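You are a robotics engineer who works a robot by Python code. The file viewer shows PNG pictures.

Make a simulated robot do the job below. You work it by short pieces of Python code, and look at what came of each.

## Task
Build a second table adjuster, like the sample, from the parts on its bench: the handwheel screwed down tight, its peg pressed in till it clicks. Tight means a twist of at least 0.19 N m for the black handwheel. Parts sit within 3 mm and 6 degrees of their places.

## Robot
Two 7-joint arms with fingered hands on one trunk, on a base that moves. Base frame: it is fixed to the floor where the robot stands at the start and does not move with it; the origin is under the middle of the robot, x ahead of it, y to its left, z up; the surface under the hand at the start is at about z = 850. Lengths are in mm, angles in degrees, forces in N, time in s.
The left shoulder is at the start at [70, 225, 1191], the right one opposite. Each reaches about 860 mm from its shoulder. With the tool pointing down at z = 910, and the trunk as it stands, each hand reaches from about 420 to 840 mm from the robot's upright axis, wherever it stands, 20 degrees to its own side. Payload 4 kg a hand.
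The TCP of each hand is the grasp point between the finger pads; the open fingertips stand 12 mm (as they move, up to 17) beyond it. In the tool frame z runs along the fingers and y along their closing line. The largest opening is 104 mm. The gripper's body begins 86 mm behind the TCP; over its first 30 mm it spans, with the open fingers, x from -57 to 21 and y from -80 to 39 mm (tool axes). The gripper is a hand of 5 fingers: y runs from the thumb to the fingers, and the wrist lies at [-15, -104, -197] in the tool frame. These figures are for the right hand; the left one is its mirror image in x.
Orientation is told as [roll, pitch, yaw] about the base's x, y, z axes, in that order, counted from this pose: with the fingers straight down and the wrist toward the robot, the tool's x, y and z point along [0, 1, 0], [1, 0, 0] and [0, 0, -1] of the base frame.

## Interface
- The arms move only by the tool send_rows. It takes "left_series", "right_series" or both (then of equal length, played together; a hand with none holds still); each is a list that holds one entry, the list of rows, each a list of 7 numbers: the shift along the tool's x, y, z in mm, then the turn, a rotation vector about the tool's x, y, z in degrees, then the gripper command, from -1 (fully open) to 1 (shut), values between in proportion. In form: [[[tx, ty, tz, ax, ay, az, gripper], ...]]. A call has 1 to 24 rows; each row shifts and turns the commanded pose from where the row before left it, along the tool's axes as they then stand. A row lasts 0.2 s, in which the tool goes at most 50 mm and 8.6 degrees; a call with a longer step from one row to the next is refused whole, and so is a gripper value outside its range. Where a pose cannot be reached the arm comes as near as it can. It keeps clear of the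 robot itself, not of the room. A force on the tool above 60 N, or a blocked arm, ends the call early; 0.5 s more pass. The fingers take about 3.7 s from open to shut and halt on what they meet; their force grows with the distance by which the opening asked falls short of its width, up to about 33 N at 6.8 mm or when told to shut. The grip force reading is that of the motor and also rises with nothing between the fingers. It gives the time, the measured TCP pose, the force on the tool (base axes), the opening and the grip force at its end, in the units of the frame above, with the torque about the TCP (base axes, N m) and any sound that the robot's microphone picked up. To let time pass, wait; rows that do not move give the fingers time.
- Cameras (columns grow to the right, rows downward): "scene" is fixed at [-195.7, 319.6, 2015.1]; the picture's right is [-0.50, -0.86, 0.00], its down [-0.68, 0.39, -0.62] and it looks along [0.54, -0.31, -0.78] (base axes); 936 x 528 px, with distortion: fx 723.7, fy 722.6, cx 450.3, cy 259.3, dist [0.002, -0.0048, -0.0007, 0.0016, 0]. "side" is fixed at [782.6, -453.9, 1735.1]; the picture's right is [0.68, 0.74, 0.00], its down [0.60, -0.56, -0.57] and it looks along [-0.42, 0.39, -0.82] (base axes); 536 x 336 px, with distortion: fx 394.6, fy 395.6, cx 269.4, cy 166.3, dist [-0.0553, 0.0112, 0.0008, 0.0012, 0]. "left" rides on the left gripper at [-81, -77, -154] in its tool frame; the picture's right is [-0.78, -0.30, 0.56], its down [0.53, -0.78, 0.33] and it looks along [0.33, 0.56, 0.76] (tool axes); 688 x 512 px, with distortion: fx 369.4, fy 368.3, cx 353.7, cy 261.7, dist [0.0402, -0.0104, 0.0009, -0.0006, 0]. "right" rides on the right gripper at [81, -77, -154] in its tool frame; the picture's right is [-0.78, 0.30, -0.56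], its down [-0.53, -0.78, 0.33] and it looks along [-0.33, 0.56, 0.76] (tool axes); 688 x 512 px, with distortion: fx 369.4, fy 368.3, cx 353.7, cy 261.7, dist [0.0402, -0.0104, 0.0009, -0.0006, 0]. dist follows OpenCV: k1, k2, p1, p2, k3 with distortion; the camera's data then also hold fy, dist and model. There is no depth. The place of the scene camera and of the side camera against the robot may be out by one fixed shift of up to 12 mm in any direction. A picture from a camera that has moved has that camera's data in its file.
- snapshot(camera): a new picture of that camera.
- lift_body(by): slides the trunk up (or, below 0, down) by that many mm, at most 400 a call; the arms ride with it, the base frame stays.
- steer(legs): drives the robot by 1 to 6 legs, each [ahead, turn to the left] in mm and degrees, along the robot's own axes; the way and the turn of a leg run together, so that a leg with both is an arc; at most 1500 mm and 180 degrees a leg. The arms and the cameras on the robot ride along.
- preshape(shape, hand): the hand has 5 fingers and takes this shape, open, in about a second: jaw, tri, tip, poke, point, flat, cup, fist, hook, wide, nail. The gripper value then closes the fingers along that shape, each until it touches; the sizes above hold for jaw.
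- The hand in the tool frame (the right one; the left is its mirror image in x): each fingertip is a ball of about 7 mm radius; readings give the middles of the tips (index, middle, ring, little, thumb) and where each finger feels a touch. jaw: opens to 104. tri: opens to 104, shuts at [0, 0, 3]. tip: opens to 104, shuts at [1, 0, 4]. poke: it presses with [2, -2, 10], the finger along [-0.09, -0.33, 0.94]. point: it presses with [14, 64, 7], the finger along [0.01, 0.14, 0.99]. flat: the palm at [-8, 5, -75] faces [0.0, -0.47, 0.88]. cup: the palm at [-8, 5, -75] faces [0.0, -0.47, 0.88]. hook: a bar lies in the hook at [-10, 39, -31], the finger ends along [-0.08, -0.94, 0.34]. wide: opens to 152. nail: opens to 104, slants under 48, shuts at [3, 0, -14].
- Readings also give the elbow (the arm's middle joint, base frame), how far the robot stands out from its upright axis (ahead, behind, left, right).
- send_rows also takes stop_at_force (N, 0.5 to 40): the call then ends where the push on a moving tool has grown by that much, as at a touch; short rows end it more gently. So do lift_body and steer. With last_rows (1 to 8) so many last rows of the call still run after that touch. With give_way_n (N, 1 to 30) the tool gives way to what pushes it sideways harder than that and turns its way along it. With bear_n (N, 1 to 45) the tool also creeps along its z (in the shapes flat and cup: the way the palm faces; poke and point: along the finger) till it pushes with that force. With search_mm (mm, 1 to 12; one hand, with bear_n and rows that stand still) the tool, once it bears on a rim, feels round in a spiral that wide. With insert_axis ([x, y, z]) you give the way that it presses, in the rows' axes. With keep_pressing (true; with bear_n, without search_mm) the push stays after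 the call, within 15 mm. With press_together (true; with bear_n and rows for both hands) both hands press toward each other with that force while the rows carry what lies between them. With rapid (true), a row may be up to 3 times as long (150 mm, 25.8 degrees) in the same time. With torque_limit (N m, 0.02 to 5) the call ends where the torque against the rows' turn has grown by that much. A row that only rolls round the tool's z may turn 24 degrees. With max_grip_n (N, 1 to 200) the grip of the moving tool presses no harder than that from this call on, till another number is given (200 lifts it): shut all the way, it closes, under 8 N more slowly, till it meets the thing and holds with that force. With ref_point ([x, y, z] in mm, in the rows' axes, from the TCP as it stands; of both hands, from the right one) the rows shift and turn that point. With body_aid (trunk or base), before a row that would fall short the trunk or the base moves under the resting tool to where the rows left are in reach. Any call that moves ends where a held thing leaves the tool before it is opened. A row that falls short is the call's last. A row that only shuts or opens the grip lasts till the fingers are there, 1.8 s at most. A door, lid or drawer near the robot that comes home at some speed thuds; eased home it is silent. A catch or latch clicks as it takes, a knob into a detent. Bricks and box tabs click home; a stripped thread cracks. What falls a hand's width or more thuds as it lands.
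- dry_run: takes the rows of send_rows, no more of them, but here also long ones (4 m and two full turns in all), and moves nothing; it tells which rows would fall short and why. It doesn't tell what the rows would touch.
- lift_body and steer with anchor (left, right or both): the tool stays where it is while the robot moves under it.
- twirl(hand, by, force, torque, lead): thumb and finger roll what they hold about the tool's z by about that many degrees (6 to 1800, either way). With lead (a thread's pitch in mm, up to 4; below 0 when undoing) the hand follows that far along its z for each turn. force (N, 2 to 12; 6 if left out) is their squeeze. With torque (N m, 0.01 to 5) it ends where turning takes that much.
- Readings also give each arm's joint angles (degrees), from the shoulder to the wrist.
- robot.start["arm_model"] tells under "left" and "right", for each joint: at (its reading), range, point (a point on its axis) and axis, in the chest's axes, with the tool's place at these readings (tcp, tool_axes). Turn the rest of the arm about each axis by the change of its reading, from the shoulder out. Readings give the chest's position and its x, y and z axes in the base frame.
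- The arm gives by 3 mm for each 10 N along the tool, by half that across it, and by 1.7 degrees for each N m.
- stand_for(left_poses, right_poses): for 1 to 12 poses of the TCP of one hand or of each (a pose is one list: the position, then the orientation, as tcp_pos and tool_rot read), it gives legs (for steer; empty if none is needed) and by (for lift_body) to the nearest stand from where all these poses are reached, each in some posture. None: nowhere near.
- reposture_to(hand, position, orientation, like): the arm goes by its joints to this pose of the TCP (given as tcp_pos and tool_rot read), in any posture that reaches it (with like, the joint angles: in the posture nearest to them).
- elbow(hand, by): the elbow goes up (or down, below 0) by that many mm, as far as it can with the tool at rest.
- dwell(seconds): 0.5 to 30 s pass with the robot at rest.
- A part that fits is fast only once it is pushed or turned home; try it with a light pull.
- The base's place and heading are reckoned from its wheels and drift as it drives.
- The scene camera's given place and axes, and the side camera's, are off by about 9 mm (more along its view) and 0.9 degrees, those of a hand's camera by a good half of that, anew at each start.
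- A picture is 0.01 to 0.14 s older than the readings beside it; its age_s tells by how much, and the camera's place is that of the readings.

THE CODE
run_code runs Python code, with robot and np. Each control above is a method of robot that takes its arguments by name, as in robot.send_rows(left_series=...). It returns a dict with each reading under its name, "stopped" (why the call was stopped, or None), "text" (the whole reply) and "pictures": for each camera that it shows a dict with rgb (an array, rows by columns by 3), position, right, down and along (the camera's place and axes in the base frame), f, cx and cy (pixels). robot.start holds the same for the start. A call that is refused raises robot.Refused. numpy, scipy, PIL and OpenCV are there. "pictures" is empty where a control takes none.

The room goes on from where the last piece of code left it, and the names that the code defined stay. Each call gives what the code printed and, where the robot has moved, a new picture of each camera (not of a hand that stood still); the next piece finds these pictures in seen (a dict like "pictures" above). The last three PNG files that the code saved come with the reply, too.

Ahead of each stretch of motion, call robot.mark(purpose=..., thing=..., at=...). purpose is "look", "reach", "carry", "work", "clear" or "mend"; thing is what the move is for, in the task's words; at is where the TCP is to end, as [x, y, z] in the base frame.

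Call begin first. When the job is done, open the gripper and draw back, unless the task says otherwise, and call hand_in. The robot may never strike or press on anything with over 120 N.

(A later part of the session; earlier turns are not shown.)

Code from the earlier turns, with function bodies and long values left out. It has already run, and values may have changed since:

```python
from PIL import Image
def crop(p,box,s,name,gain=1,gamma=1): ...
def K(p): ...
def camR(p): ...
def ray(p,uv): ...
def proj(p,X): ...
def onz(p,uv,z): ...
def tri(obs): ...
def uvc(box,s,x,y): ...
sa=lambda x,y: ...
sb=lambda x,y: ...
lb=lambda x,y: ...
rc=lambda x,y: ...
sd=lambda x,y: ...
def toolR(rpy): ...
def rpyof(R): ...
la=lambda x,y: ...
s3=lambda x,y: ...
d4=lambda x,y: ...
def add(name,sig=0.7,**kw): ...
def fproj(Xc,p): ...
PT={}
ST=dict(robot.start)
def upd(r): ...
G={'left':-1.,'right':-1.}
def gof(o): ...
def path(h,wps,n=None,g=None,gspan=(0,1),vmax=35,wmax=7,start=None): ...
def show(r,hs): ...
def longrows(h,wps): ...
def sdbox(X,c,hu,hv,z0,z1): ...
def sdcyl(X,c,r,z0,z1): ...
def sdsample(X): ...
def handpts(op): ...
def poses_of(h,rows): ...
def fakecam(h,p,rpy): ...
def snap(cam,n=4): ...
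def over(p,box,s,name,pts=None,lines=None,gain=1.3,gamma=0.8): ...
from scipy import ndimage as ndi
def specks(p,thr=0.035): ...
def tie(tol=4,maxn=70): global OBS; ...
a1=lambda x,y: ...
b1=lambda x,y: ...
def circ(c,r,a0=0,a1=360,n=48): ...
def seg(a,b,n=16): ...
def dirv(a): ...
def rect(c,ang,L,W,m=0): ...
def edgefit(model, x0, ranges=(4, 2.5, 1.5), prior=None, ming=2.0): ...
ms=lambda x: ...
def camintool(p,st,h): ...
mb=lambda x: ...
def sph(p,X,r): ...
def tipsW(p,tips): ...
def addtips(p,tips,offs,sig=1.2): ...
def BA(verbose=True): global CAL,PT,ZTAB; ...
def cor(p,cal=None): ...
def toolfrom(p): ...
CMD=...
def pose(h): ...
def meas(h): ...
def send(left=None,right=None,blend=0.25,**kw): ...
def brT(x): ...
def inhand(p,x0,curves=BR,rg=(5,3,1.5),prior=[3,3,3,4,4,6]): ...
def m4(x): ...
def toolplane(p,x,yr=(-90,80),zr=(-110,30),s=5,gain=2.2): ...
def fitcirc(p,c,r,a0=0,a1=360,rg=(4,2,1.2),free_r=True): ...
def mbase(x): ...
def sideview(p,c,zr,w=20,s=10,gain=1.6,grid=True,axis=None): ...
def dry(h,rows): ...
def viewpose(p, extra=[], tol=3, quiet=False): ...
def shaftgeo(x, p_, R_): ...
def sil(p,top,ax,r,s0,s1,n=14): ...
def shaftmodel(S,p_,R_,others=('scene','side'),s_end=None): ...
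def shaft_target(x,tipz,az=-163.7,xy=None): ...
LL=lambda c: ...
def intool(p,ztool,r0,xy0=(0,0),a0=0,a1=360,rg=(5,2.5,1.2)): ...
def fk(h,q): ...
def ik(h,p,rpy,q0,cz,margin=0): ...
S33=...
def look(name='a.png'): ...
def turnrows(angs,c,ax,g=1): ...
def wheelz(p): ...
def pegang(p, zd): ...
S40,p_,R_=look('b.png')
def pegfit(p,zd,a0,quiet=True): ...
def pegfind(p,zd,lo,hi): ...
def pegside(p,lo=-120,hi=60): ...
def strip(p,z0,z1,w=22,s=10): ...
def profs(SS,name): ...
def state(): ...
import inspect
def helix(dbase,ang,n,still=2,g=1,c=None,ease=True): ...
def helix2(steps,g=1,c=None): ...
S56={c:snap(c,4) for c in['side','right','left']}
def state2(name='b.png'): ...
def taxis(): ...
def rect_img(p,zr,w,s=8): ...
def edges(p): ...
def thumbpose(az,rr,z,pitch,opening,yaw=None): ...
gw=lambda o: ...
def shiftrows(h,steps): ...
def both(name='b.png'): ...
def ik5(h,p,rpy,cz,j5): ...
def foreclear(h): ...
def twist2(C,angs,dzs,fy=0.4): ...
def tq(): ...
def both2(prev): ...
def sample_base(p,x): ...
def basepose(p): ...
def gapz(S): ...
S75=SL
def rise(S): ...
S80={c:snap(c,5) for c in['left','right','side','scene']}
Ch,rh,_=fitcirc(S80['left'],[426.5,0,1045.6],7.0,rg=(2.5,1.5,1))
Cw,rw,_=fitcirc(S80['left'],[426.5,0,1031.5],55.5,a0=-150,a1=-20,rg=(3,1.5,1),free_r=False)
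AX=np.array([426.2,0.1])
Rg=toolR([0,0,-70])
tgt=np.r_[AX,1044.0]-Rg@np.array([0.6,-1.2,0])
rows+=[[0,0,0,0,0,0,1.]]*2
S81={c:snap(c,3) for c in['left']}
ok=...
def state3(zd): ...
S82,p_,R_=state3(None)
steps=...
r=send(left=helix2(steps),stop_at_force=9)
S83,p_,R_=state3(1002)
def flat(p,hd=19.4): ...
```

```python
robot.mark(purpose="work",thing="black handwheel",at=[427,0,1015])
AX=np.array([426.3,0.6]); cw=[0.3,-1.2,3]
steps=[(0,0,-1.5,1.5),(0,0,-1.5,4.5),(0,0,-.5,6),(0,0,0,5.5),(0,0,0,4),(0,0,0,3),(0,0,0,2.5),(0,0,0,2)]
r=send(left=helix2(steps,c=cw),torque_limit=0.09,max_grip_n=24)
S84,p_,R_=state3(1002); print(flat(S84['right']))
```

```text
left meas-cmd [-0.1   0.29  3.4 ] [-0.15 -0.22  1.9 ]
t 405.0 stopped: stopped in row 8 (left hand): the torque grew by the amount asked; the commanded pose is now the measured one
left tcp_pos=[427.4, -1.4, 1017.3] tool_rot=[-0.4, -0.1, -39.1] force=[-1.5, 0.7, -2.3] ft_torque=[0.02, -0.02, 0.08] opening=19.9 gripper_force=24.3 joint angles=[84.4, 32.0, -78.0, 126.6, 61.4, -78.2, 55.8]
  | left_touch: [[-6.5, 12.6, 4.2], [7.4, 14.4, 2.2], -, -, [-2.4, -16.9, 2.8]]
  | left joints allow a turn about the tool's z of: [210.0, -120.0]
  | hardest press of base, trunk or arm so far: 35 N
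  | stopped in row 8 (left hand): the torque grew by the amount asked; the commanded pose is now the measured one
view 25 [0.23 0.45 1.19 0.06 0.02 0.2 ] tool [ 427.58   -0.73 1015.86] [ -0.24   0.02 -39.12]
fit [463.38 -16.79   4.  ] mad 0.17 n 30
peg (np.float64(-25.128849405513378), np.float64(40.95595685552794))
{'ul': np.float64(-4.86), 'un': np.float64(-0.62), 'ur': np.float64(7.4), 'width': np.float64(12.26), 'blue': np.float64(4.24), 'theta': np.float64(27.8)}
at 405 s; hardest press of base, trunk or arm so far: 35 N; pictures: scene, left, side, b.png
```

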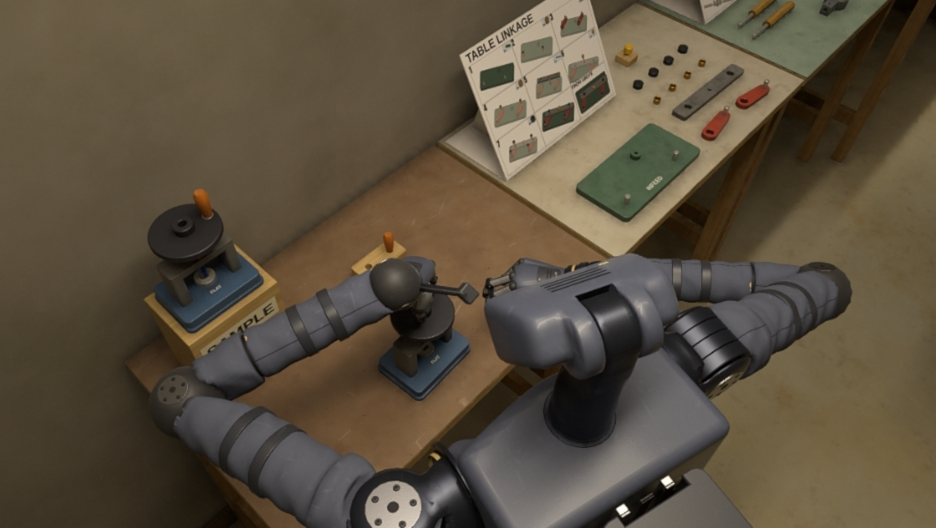

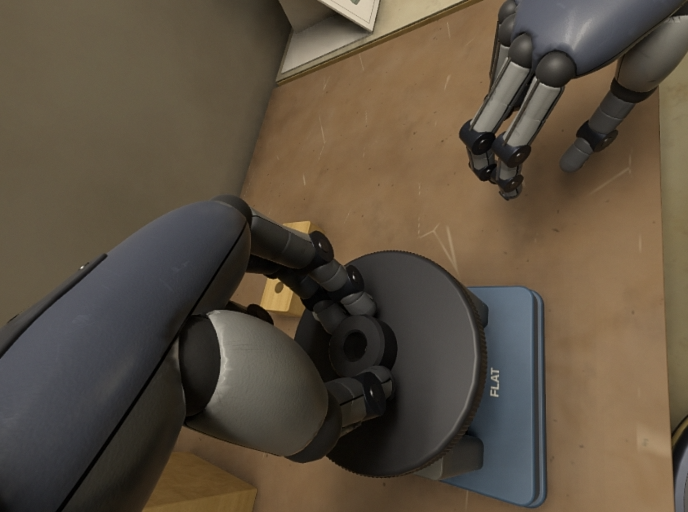

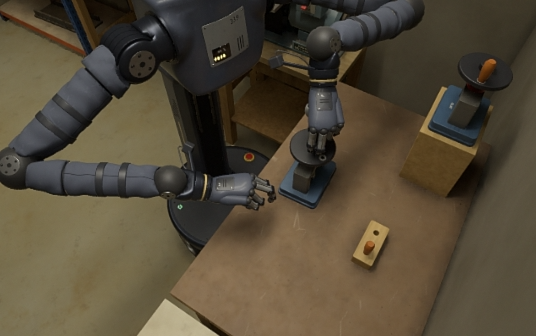

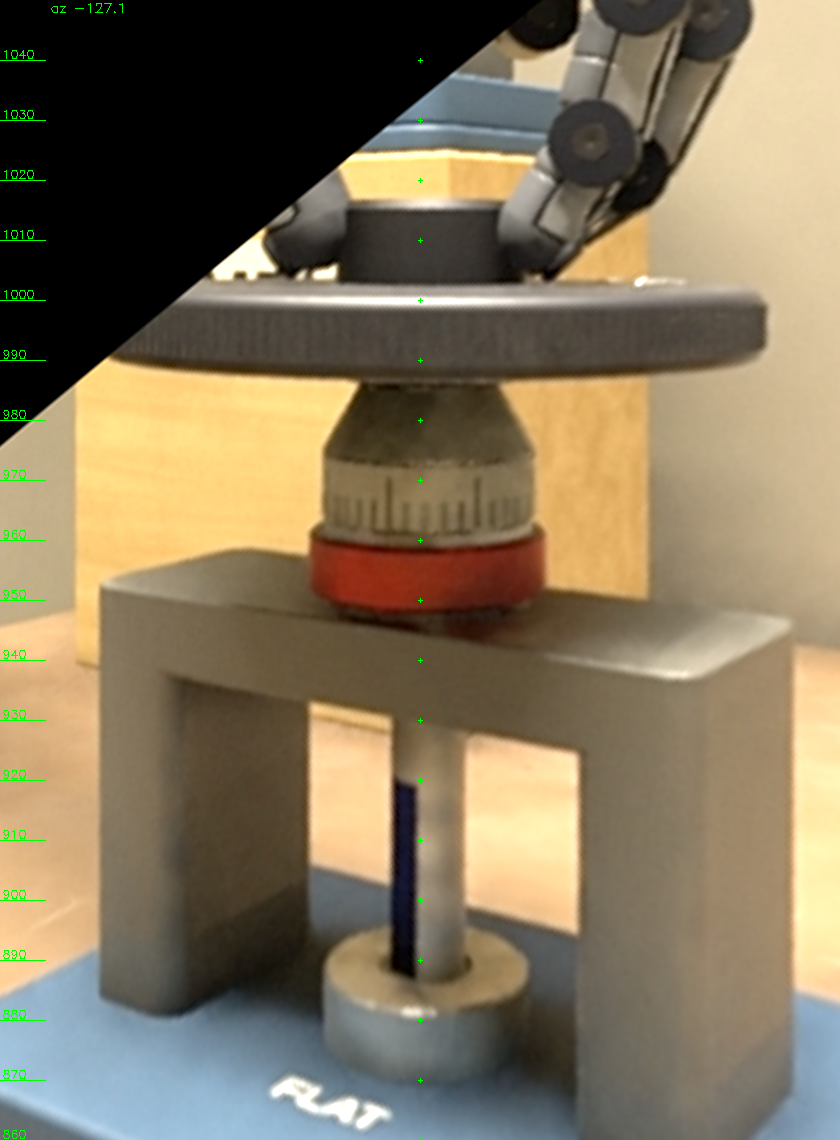

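```python
ims=[]
for k in ['S9','S10','S11','S12']:
    S=globals()[k]
    for c in('left','right'):
        if isinstance(S,dict) and c in S:
            q=cor(S[c]); uv=proj(q,np.r_[PT['shaft'][:2],900]); d=np.linalg.norm(q['position']-np.r_[PT['shaft'][:2],900]); print(k,c,np.round(uv),round(d))
            if 0<np.ravel(uv)[0]<688 and 0<np.ravel(uv)[1]<512: ims.append(sideview(S[c],PT['shaft'],(870,930),14,10,gain=2.2))
for k in('S67','S70','S72','S65'):
    ims.append(sideview(globals()[k]['right'],[621,296,1090],(1065,1125),14,10,gain=2.2))
Image.fromarray(np.hstack(ims)).save('c.png')
for nm,S in(('S33',S33),('S40',S40)):
    a=strip(S['right'],898,916,11)[:,0]; print(nm,np.round(a[::5]))
for S in(S82,S83,S84):
    a=strip(S['right'],897,917,12)[:,0]; b=strip(S['right'],922,926,12)[:,0]; print(np.round(a[30:220:5])); print(np.round(b[30:220:5]))
```

```text
S9 left [352.  85.] 348
S10 left [329.  58.] 334
S11 left [447. 368.] 282
S12 left [418. 364.] 242
S33 [ 21.  21.  21.  21.  21.  21.  24.  32.  43.  50.  47.  34.  21.  12.   8.   8.   8.  14.  24.  38.  50.  57.  59.  58.  56.  55.  54.  53.  53.  53.  53.
  54.  57.  64.  76.  92. 107. 114. 112. 100.  81.  61.  47.  41.]
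S40 [ 22.  22.  22.  22.  21.  22.  27.  39.  59.  79.  91.  86.  66.  43.  31.  33.  44.  53.  57.  57.  56.  55.  54.  53.  51.  50.  50.  49.  50.  51.  52.
  54.  56.  59.  66.  76.  89.  98. 100.  92.  78.  63.  53.  49.]
[ 90.  91.  91.  92.  94.  89.  67.  34.  13.   9.   9.   9.   9.   9.   9.   9.   9.   9.  10.  19.  36.  47.  49.  48.  47.  48.  49.  50.  53.  57.  66.
  87. 106. 113. 114. 114. 114. 114.]
[112. 111. 109. 108. 108. 105.  86.  48.  19.   9.   9.   8.   8.   8.   8.   8.   8.   8.   8.  11.  24.  38.  43.  43.  42.  43.  45.  48.  52.  56.  62.
  77.  97. 107. 107. 106. 107. 109.]
[ 91.  91.  92.  92.  93.  95.  89.  64.  32.  11.   7.   7.   7.   7.   7.   7.   7.   7.   7.   8.  14.  29.  41.  44.  44.  45.  46.  48.  50.  53.  57.
  70.  93. 111. 116. 116. 116. 117.]
[112. 110. 109. 108. 109. 110. 103.  75.  47.  39.  40.  42.  45.  46.  48.  50.  51.  51.  52.  52.  52.  51.  50.  49.  48.  48.  48.  49.  51.  54.  58.
  68.  86. 102. 106. 106. 107. 108.]
[ 91.  92.  92.  93.  93.  94.  95.  89.  61.  25.   6.   5.   5.   5.   5.   5.  17.  43.  64.  69.  67.  66.  64.  62.  59.  56.  54.  53.  52.  53.  56.
  60.  71.  93. 112. 118. 118. 118.]
[119. 117. 116. 115. 114. 115. 115. 108.  82.  50.  38.  39.  41.  42.  45.  47.  49.  52.  54.  56.  57.  57.  57.  56.  54.  52.  51.  50.  52.  54.  56.
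  59.  68.  88. 107. 114. 112. 111.]
at 405 s; hardest press of base, trunk or arm so far: 35 N; pictures: none, as the robot has not moved
```

View /workdir/runs/start0/c.png

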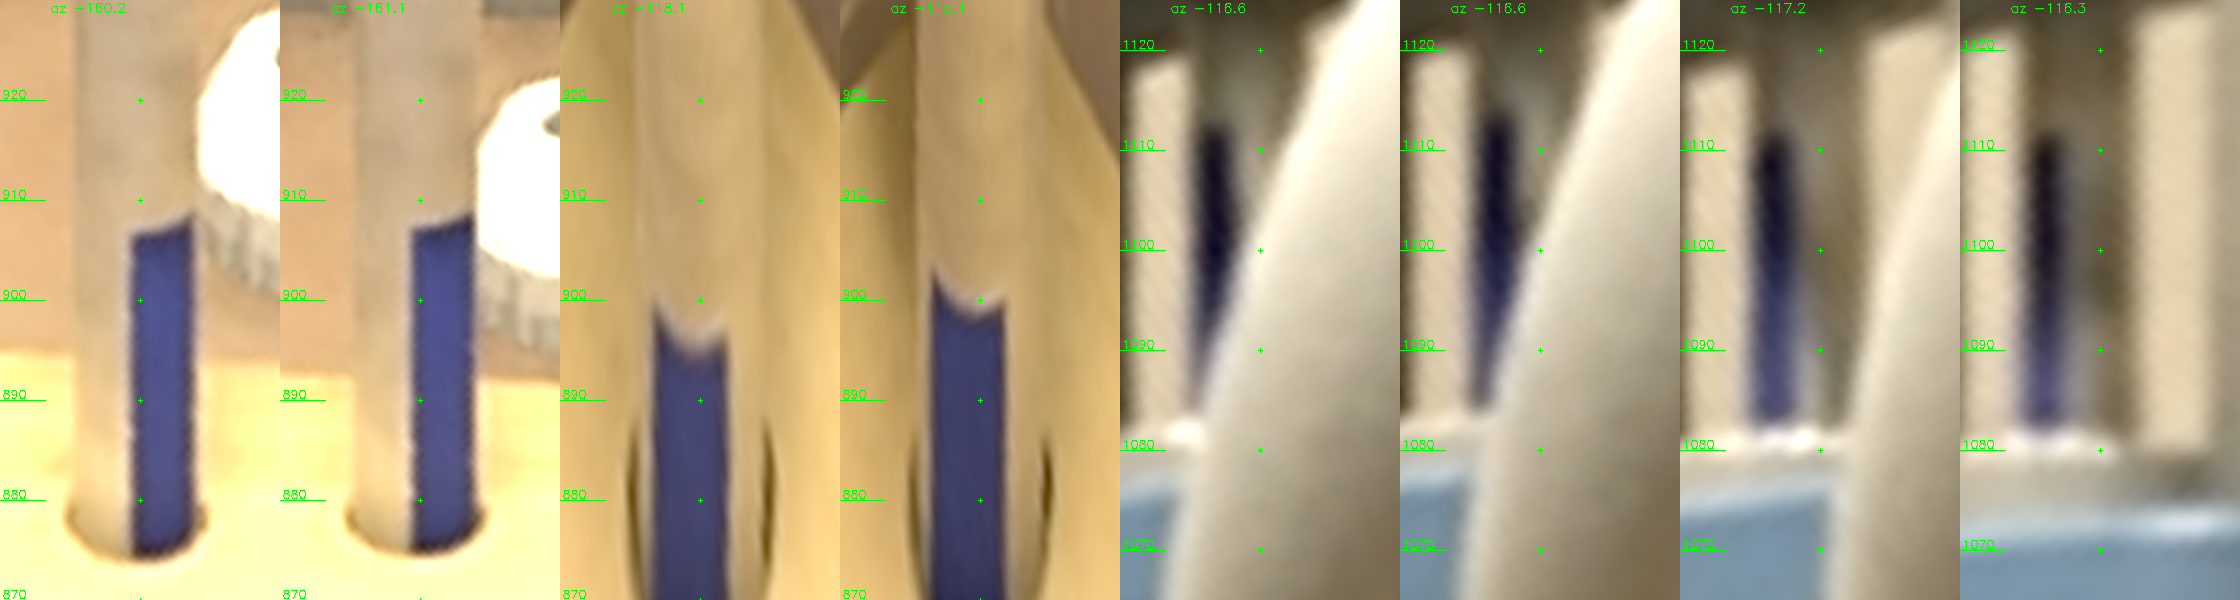

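```python
robot.mark(purpose="work",thing="black handwheel",at=[427,0,1015])
e_r=S84['right']['e'].copy()
def quickflat():
    p=snap('right',1); p['e']=e_r; return flat(p)['theta']-4.4
R0=R_.copy(); LOG=[]
def stroke(angs,dz=0,**kw):
    global r
    rows=turnrows(angs,np.array(cw),np.array([0,0,1.]),1); rows[0][2]+=dz
    r=upd(robot.send_rows(left_series=[rows],**kw)); th=quickflat()
    LOG.append((r['clock'],r['stopped'],r['left_tool_rot'][2],r['left_ft_torque'],r['left_force'],round(th,1),[l for l in r['text'].split('\n') if any(w in l for w in('crack','click','sound','heard','thud'))])); return r['left_ft_torque'][2],th
T,th=stroke([8.4,8.4,3.2],dz=3,torque_limit=0.2)
n=0
while not r['stopped'] and T<0.24 and th<33.5 and n<2:
    T,th=stroke([8.0],torque_limit=max(0.06,0.29-T)); n+=1
T,th=stroke([-6.5,-3.5])
for l in LOG: print(l)
S85,p_,R_=state3(1002); print(flat(S85['right'])); show(r,['left'])
```

```text
(406.3, None, -58.5, [0.01, 0.07, 0.22], [-0.9, 1.8, 4.0], np.float64(30.6), [])
(406.9, None, -66.6, [0.0, -0.02, 0.28], [-4.9, -0.3, 1.8], np.float64(31.9), [])
(407.8, None, -57.0, [0.02, 0.02, 0.19], [-6.1, -0.8, 0.5], np.float64(32.5), [])
view 20 [-0.06  0.45 -0.16 -0.03 -0.03  0.01] tool [ 424.32   -1.69 1015.25] [ -0.35  -0.2  -17.84]
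fit [463.35 -19.45   4.74] mad 0.17 n 31
peg (np.float64(-28.4223100135322), np.float64(42.126706117791436))
{'ul': np.float64(-4.75), 'un': np.float64(-1.4), 'ur': np.float64(7.46), 'width': np.float64(12.21), 'blue': np.float64(3.35), 'theta': np.float64(36.6)}
t 407.8 stopped: None
left tcp_pos=[424.7, -2.4, 1016.0] tool_rot=[-0.5, -0.4, -57.0] force=[-6.1, -0.8, 0.5] ft_torque=[0.02, 0.02, 0.19] opening=19.7 gripper_force=24.0 joint angles=[83.6, 35.3, -77.2, 123.4, 71.6, -68.1, 32.8]
  | left_touch: [[-6.3, 10.9, 3.8], [8.2, 14.3, 3.7], -, -, [2.2, -16.4, 3.3]]
  | left joints allow a turn about the tool's z of: [200.0, -160.0]
  | hardest press of base, trunk or arm so far: 35 N
at 408 s; hardest press of base, trunk or arm so far: 35 N; pictures: scene, left, side, b.png
```

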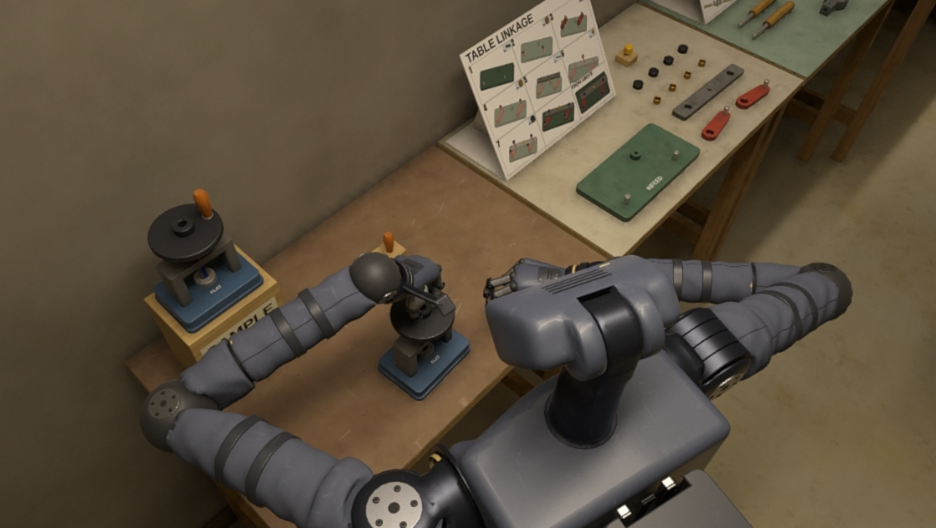

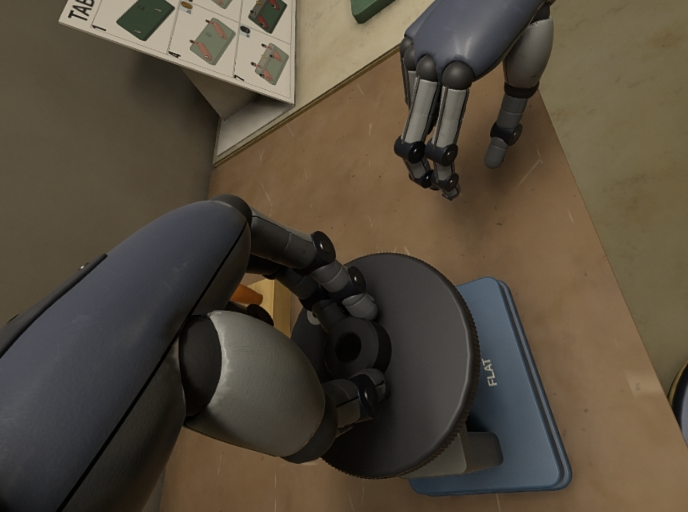

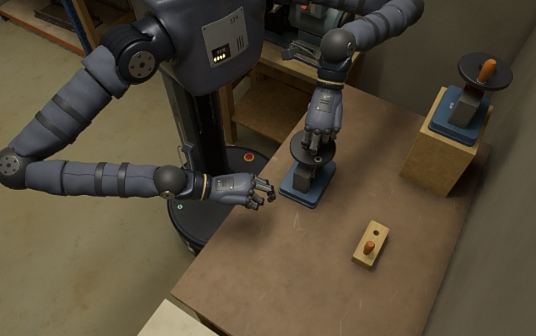

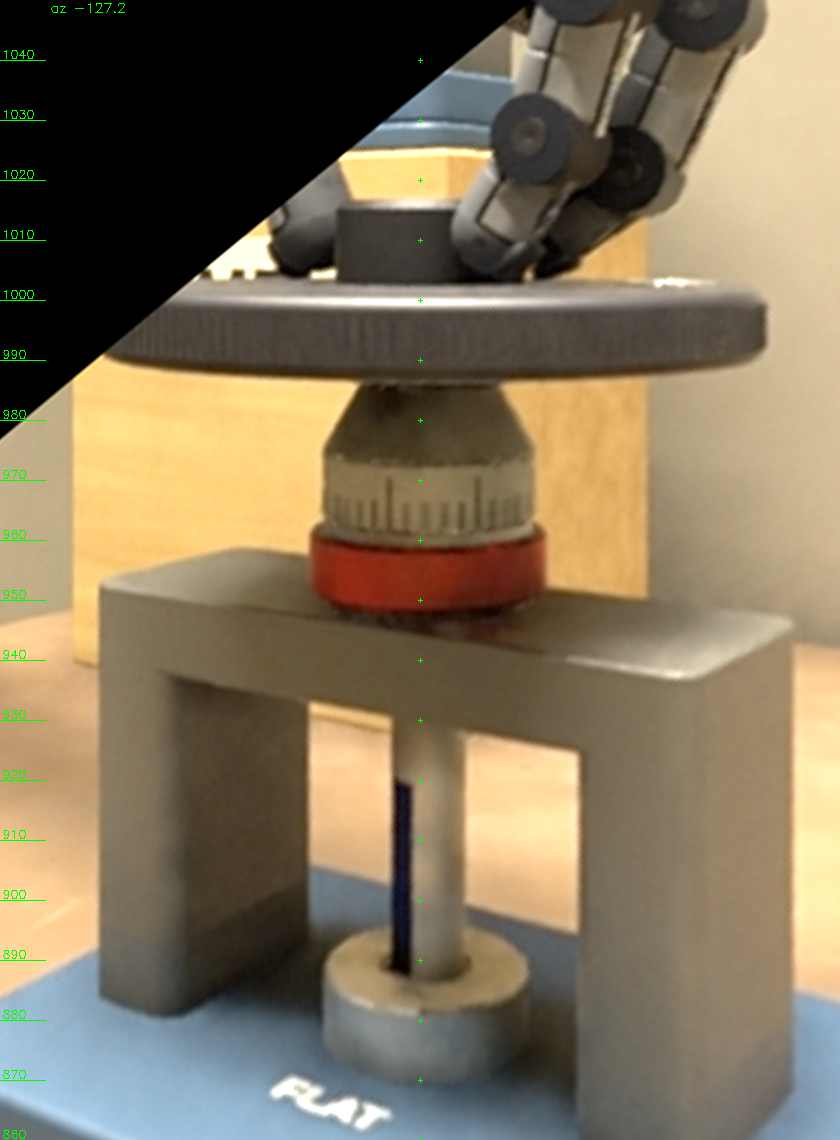

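```python
robot.mark(purpose="work",thing="spindle's flat back to the mark",at=[427,0,1015])
LOG=[]
T,th=stroke([-5,-6,-6,-6,-6,-5,-3])
for l in LOG: print(l)
S86,p_,R_=state3(1002); print(flat(S86['right'])); show(r,['left']); print(rpyof(toolfrom(S85['left'])[1]))
```

```text
(409.4, None, -20.7, [-0.04, 0.0, -0.03], [-2.2, -1.7, 2.7], np.float64(2.0), [])
view 31 [0.14 0.23 0.25 0.05 0.03 0.05] tool [ 427.43   -2.39 1015.01] [-0.26  0.06 18.39]
fit [466.34  -3.86   4.  ] mad 0.23 n 33
peg (np.float64(-6.363666804203531), np.float64(40.28333626744033))
{'ul': np.float64(-4.61), 'un': np.float64(1.84), 'ur': np.float64(7.64), 'width': np.float64(12.24), 'blue': np.float64(6.45), 'theta': np.float64(6.2)}
t 409.4 stopped: None
left tcp_pos=[428.3, -2.9, 1015.1] tool_rot=[-0.6, -0.2, -20.7] force=[-2.2, -1.7, 2.7] ft_torque=[-0.04, 0.0, -0.03] opening=19.6 gripper_force=24.0 joint angles=[85.2, 26.6, -79.3, 127.5, 55.5, -91.0, 76.7]
  | left_touch: [[-6.1, 11.0, 3.8], [9.0, 15.3, 4.1], -, -, [5.3, -16.2, 2.9]]
  | left joints allow a turn about the tool's z of: [230.0, -100.0]
  | hardest press of base, trunk or arm so far: 35 N
[ -0.35  -0.2  -17.84]
at 409 s; hardest press of base, trunk or arm so far: 35 N; pictures: scene, left, side, b.png
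```

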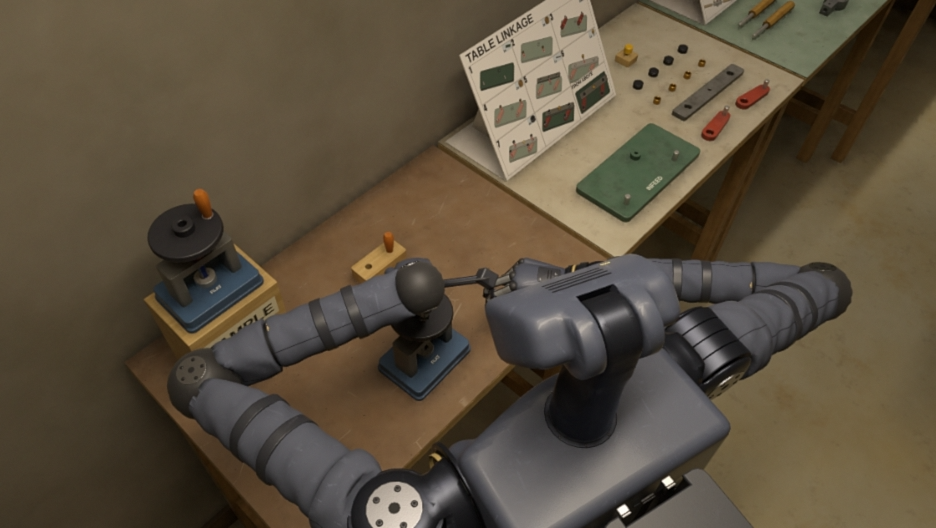

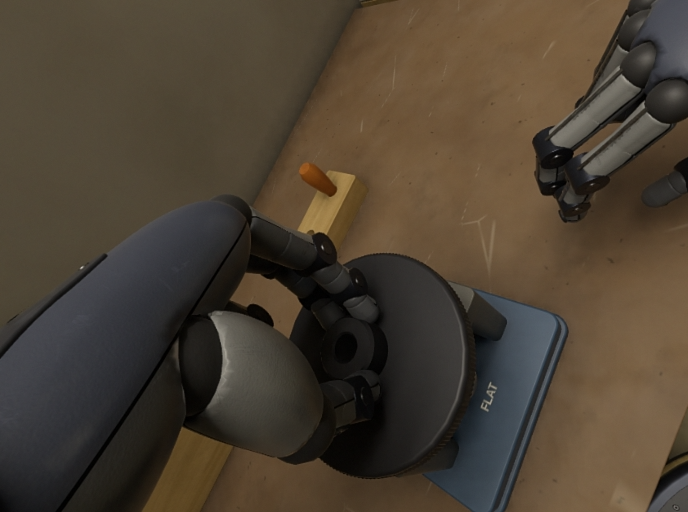

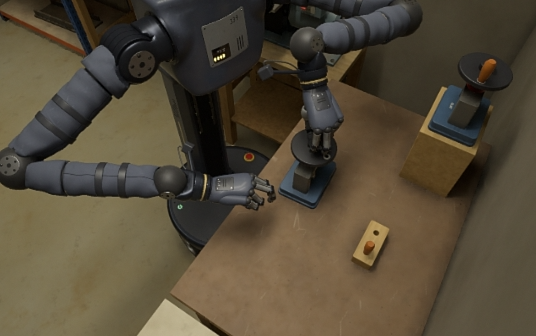

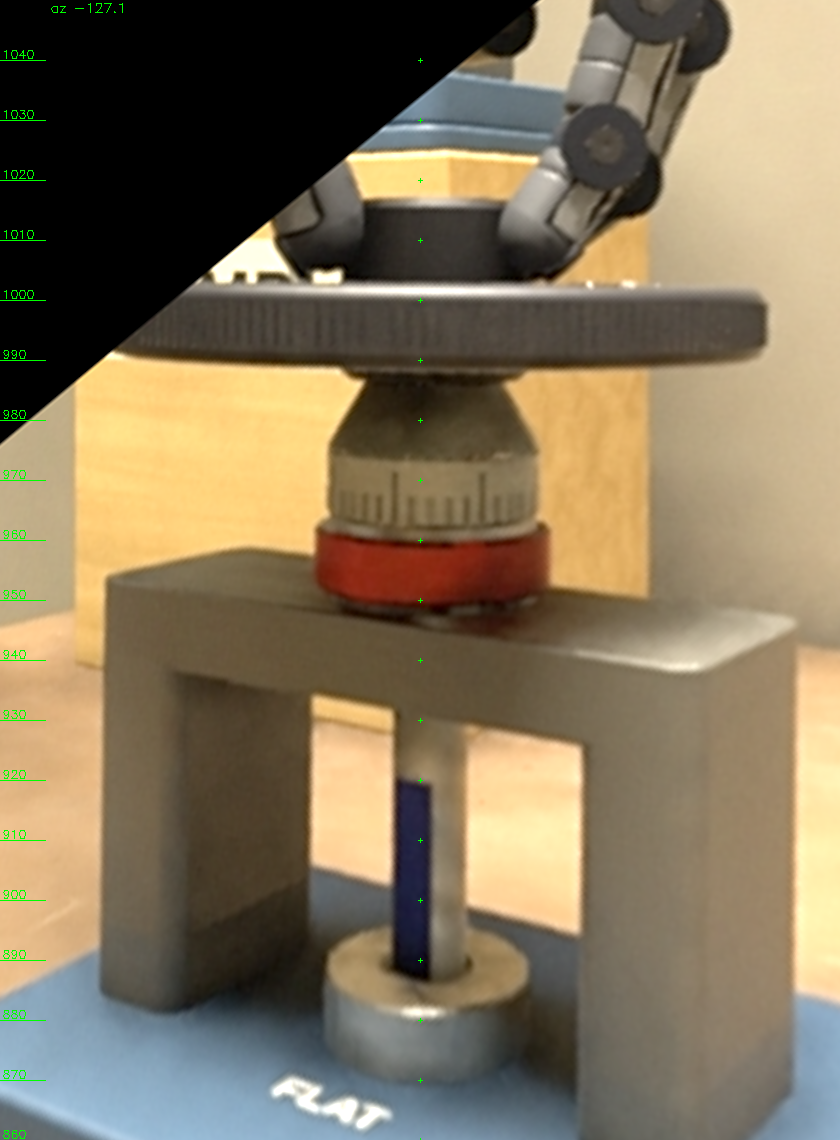

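```python
R0=np.array([[0,1,0],[1,0,0],[0,0,-1.]])
import types,builtins
used=set()
def gn(c):
    import dis
    for i in dis.get_instructions(c):
        if i.opname=='LOAD_GLOBAL': used.add(i.argval)
    for k in c.co_consts:
        if isinstance(k,types.CodeType): gn(k)
for f in['toolR','rpyof','toolfrom','cor','proj','onz','tri','viewpose','specks','fitcirc','edgefit','intool','path','send','sil','circ','over','crop','fproj','camR','meas','pose','gof','dry']: gn(globals()[f].__code__)
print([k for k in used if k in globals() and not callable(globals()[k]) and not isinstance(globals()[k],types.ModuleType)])
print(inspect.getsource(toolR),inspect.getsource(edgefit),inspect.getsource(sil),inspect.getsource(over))
p_,R_=viewpose(S86['left'])
Image.fromarray(np.hstack([sideview(S[c],PT['peg'],(865,940),18,10,gain=1.8) for S,c in((S86,'left'),(S83,'left'),(S75,'left'),(S56,'left'))])).save('b.png')
q0=np.array(ST['left_joint angles'],float)
for w in([430,-3,1050],[560,-30,1030],[670,-54,955],[670,-54,920]):
    q0,err=ik('left',w,[0,0,-20],q0,1184); print(q0.round(0),round(err,1),(fk('left',q0)[2][[3,5]]+[0,0,1184]).round(0).tolist())
```

```text
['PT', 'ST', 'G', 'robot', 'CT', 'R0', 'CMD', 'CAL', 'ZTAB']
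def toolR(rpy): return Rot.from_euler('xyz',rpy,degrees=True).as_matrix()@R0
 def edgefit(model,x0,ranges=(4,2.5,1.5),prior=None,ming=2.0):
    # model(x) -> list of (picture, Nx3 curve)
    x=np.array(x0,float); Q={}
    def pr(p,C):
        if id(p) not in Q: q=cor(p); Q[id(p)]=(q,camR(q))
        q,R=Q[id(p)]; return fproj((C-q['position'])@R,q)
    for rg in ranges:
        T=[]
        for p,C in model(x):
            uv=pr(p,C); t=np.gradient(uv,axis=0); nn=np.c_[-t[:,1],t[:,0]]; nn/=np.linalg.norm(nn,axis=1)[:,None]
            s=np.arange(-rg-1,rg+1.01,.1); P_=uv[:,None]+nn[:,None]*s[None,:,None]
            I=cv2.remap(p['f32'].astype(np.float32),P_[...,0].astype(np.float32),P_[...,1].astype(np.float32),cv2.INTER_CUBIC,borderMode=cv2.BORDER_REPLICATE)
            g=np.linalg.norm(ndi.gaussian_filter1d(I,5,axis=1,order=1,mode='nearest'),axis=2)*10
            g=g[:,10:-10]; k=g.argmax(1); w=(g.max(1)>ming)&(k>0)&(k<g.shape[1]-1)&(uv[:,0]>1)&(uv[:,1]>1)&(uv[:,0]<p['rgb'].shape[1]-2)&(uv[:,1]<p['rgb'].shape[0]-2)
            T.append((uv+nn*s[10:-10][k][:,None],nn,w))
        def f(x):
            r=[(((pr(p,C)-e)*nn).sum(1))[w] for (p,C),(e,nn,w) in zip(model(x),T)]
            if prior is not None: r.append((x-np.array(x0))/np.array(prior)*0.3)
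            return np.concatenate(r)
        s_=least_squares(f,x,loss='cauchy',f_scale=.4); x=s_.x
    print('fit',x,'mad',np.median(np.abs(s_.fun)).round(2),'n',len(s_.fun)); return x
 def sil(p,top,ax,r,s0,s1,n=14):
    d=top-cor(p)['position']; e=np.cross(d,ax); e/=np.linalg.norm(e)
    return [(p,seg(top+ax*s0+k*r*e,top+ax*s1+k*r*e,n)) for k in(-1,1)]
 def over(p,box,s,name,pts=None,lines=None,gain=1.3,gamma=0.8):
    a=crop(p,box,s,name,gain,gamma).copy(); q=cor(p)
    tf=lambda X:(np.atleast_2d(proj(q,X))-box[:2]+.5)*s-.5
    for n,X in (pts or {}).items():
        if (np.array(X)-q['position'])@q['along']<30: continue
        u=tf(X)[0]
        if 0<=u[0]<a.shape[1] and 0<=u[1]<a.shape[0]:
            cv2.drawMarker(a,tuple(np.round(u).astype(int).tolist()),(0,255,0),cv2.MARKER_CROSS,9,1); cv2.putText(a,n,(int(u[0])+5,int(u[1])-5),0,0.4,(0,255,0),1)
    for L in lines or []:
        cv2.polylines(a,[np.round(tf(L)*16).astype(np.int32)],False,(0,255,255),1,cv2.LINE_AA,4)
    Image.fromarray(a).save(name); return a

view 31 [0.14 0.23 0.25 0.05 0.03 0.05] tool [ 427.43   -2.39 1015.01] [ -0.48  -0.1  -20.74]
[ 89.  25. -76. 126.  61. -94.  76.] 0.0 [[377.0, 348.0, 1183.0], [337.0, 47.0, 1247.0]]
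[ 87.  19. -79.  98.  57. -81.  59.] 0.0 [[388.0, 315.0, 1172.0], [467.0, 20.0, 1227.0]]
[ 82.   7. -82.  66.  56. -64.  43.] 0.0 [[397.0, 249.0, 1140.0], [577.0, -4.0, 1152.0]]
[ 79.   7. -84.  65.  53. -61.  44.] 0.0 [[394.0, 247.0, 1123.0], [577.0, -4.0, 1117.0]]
at 409 s; hardest press of base, trunk or arm so far: 35 N; pictures: b.png
```

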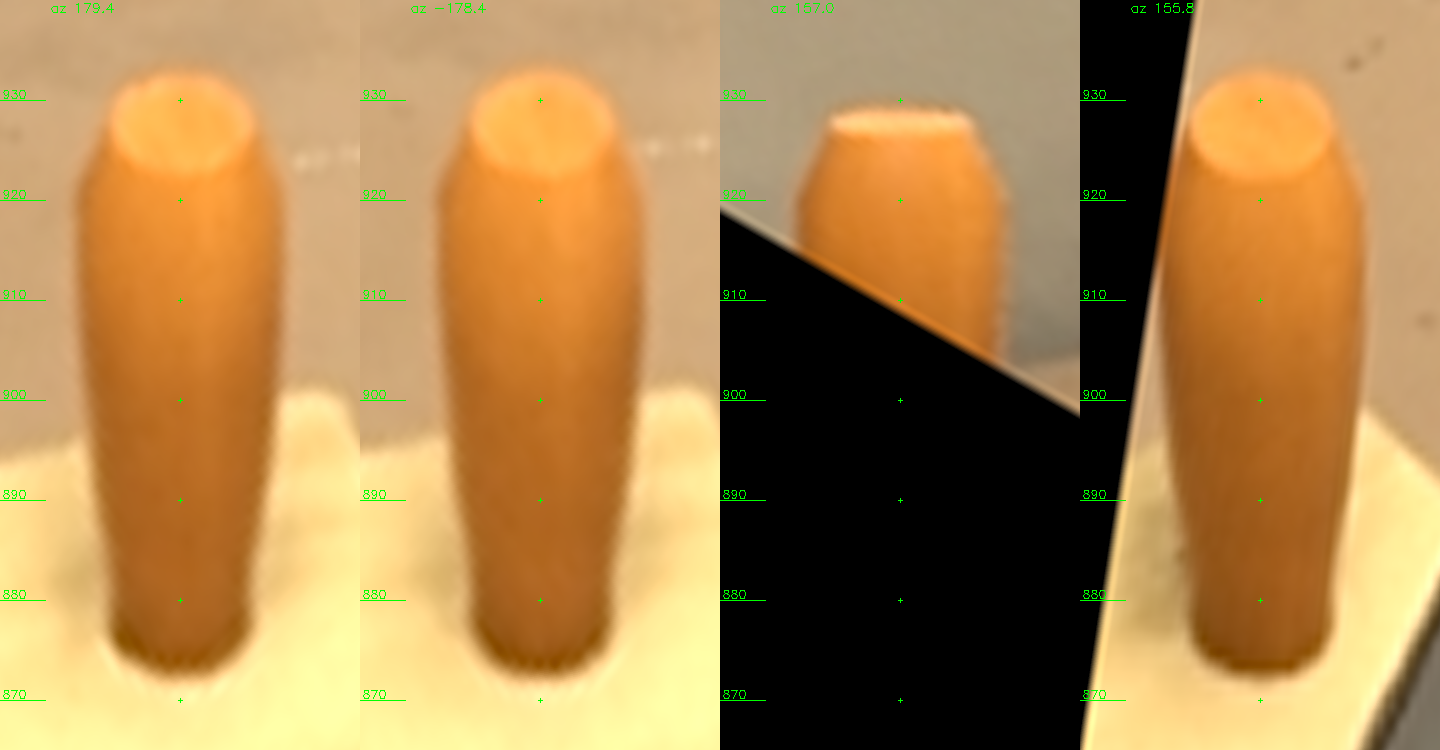

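```python
robot.mark(purpose="clear",thing="black handwheel",at=[427,-2,1017])
rows=helix2([(-.6,-.5,.7,-1.5),(-.6,-.5,.7,-1.5)],c=[3,-.5,0])+[[0,0,0,0,0,0,float(gof(46))]]
r=send(left=rows)
robot.mark(purpose="reach",thing="the handwheel's peg",at=[670,-54,920])
CMD['left']=(meas('left')[0]+[-.5,.6,-.7],meas('left')[1])
rows=path('left',[[436,-4,1042,0,0,-18],[540,-26,1040,0,0,-19],[655,-51,985,0,0,-20],[669.9,-54.3,947,0,0,-20]],n=16,g=gof(40),gspan=(.4,.8))
dry('left',rows)
r=send(left=rows,blend=0)
S87={c:snap(c,5) for c in['left','right','side','scene']}; p_,R_=viewpose(S87['left']); viewpose(S87['right'],quiet=True)
print(flat(S87['right']),pegside(S87['side'],-40,40),basepose(S87['scene']))
print(fitcirc(S87['left'],[669.9,-54.3,927.6],7.2))
Image.fromarray(sideview(S87['right'],PT['sh2'],(860,1050),70,6,gain=2.2)).save('b.png')
```

```text
left meas-cmd [ 1.31 -0.35 -2.9 ] [-0.1  0.2 18.8]
t 411.3 stopped: None
left tcp_pos=[427.4, -2.4, 1015.8] tool_rot=[-0.5, 0.1, -17.3] force=[-0.6, 0.0, 3.7] ft_torque=[0.01, 0.04, 0.0] opening=49.5 gripper_force=21.0 joint angles=[85.3, 25.4, -79.4, 127.2, 55.1, -93.6, 80.2]
  | left_touch: [[-12.1, 33.2, 12.8], -, -, -, [-3.4, -36.0, 10.3]]
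  | left joints allow a turn about the tool's z of: [240.0, -120.0]
  | hardest press of base, trunk or arm so far: 35 N
every row is in reach
left meas-cmd [-236.8   50.4   86.1] [-0.2  0.   2.5]
t 411.9 stopped: stopped in row 2 (left hand): the held thing left the tool; the commanded pose is now the measured one
left tcp_pos=[433.1, -3.9, 1033.1] tool_rot=[-0.2, 0.0, -17.5] force=[-1.0, -0.4, -0.2] ft_torque=[0.03, -0.03, -0.02] opening=45.8 gripper_force=0.1 joint angles=[87.3, 24.8, -78.5, 126.0, 57.2, -94.1, 79.3]
  | left joints allow a turn about the tool's z of: [230.0, -120.0]
  | hardest press of base, trunk or arm so far: 35 N
  | stopped in row 2 (left hand): the held thing left the tool; the commanded pose is now the measured one
view 29 [ 0.49  0.27 -0.98 -0.05  0.1   0.04] tool [ 432.06   -3.95 1032.28] [  0.06  -0.02 -17.5 ]
{'ul': np.float64(-4.92), 'un': np.float64(2.33), 'ur': np.float64(7.25), 'width': np.float64(12.17), 'blue': np.float64(7.25), 'theta': np.float64(-2.3)} (np.float64(-40.0), 45) [427.27   1.25  19.53]
fit [669.84 -54.4    7.01] mad 0.09 n 51
(array([669.84, -54.4 , 927.6 ]), np.float64(7.014310500649689), array([324.95, 169.8 ]))
at 412 s; hardest press of base, trunk or arm so far: 35 N; pictures: scene, left, side, b.png
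```

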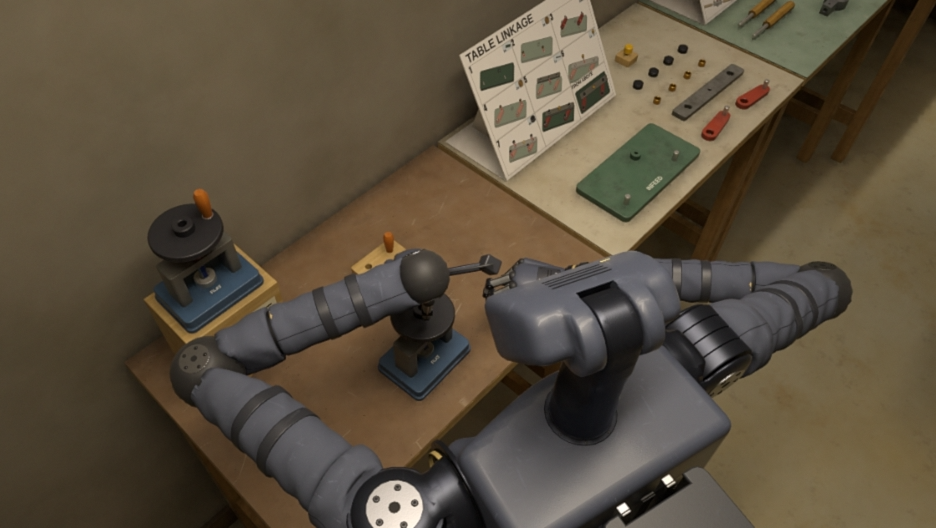

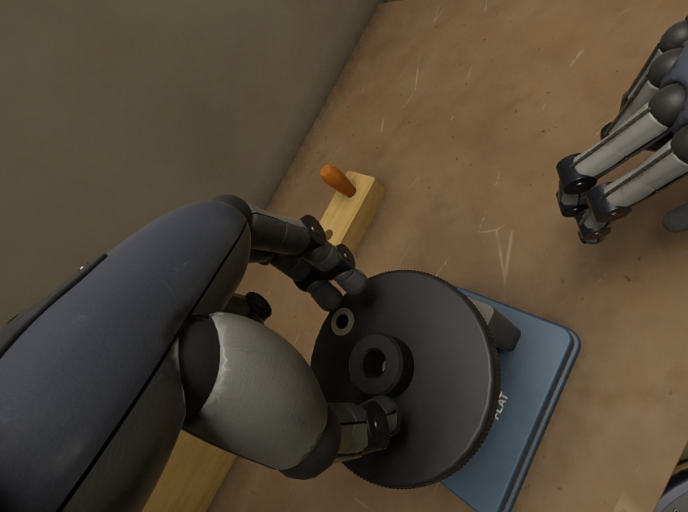

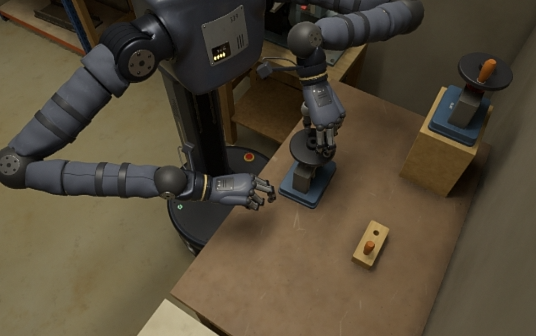

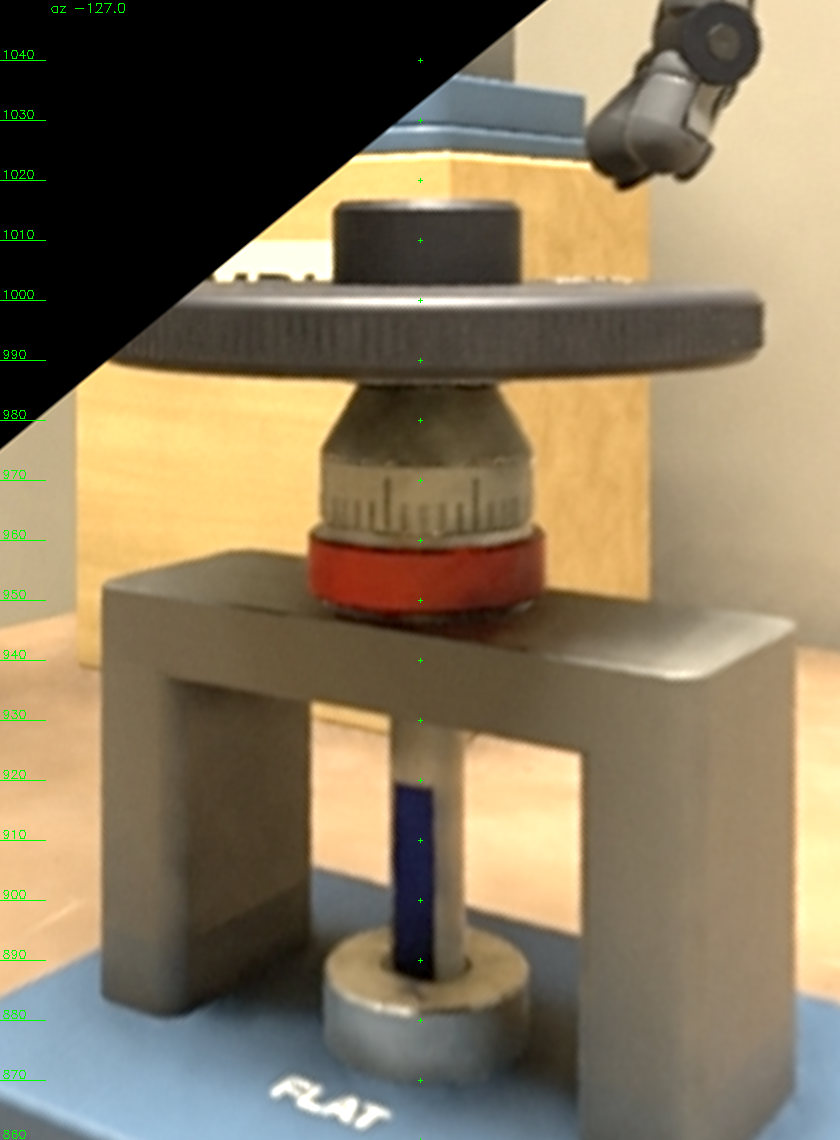

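```python
Ch,rh,_=fitcirc(S87['left'],[426.3,0.6,1015.0],7.0,rg=(2.5,1.5,1)); AX=Ch[:2].copy()
HOLE=pegfind(S87['left'],1002,-60,60); print(AX,HOLE)
robot.mark(purpose="reach",thing="the handwheel's peg",at=[670,-54,920])
CMD['left']=(p_,rpyof(R_)); G['left']=gof(46)
rows=path('left',[[470,-12,1044,0,0,-18],[570,-33,1032,0,0,-19],[660,-52.3,975,0,0,-20],[670,-54.4,943,0,0,-20],[670,-54.4,920,0,0,-20]],n=17,g=gof(38),gspan=(.1,.5),vmax=25)
print(np.abs(np.array(rows)).max(0))
r=send(left=rows,blend=0)
S88={c:snap(c,5) for c in['left','side','scene']}; p_,R_=viewpose(S88['left'])
print(pegside(S88['side'],-40,40)); print(fitcirc(S88['left'],[669.9,-54.3,927.6],7.1)); print(ST['left_fingertips'])
_=crop(S88['left'],(270,230,470,450),4,'b.png',1.8,.8)
```

```text
fit [426.5    0.52   6.9 ] mad 0.11 n 39
fit [467.87   5.87   4.52] mad 0.07 n 51
[426.5    0.52] (array([ 467.87,    5.87, 1002.  ]), np.float64(7.358138377908373), np.float64(41.711101137433246))
[ 2.82 22.58 16.1   0.01  0.02  0.28  0.27]
left meas-cmd [1.2 0.4 2.3] [-0.2  0.   0. ]
t 415.7 stopped: None
left tcp_pos=[671.2, -54.0, 922.3] tool_rot=[-0.2, 0.0, -20.0] force=[-0.2, -0.1, -0.9] ft_torque=[0.0, 0.0, 0.0] opening=37.7 gripper_force=0.1 joint angles=[78.4, 7.2, -82.8, 65.2, 52.9, -61.5, 43.5]
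  | left joints allow a turn about the tool's z of: [60.0, -70.0]
  | hardest press of base, trunk or arm so far: 35 N
view 20 [ 0.96  1.25  0.3   0.02 -0.02  0.03] tool [670.76 -54.17 920.66] [ -0.13   0.13 -20.08]
(np.float64(7.5), 184)
fit [669.9  -54.28   7.03] mad 0.11 n 47
(array([669.9 , -54.28, 927.6 ]), np.float64(7.025553323104364), array([347.71, 341.61]))
[[-9.4, 25.8, 3.7], [8.3, 25.8, 4.4], [25.4, -6.8, -54.8], [36.0, -8.2, -62.1], [-0.8, -26.3, 3.1]]
at 416 s; hardest press of base, trunk or arm so far: 35 N; pictures: scene, left, side, b.png
```

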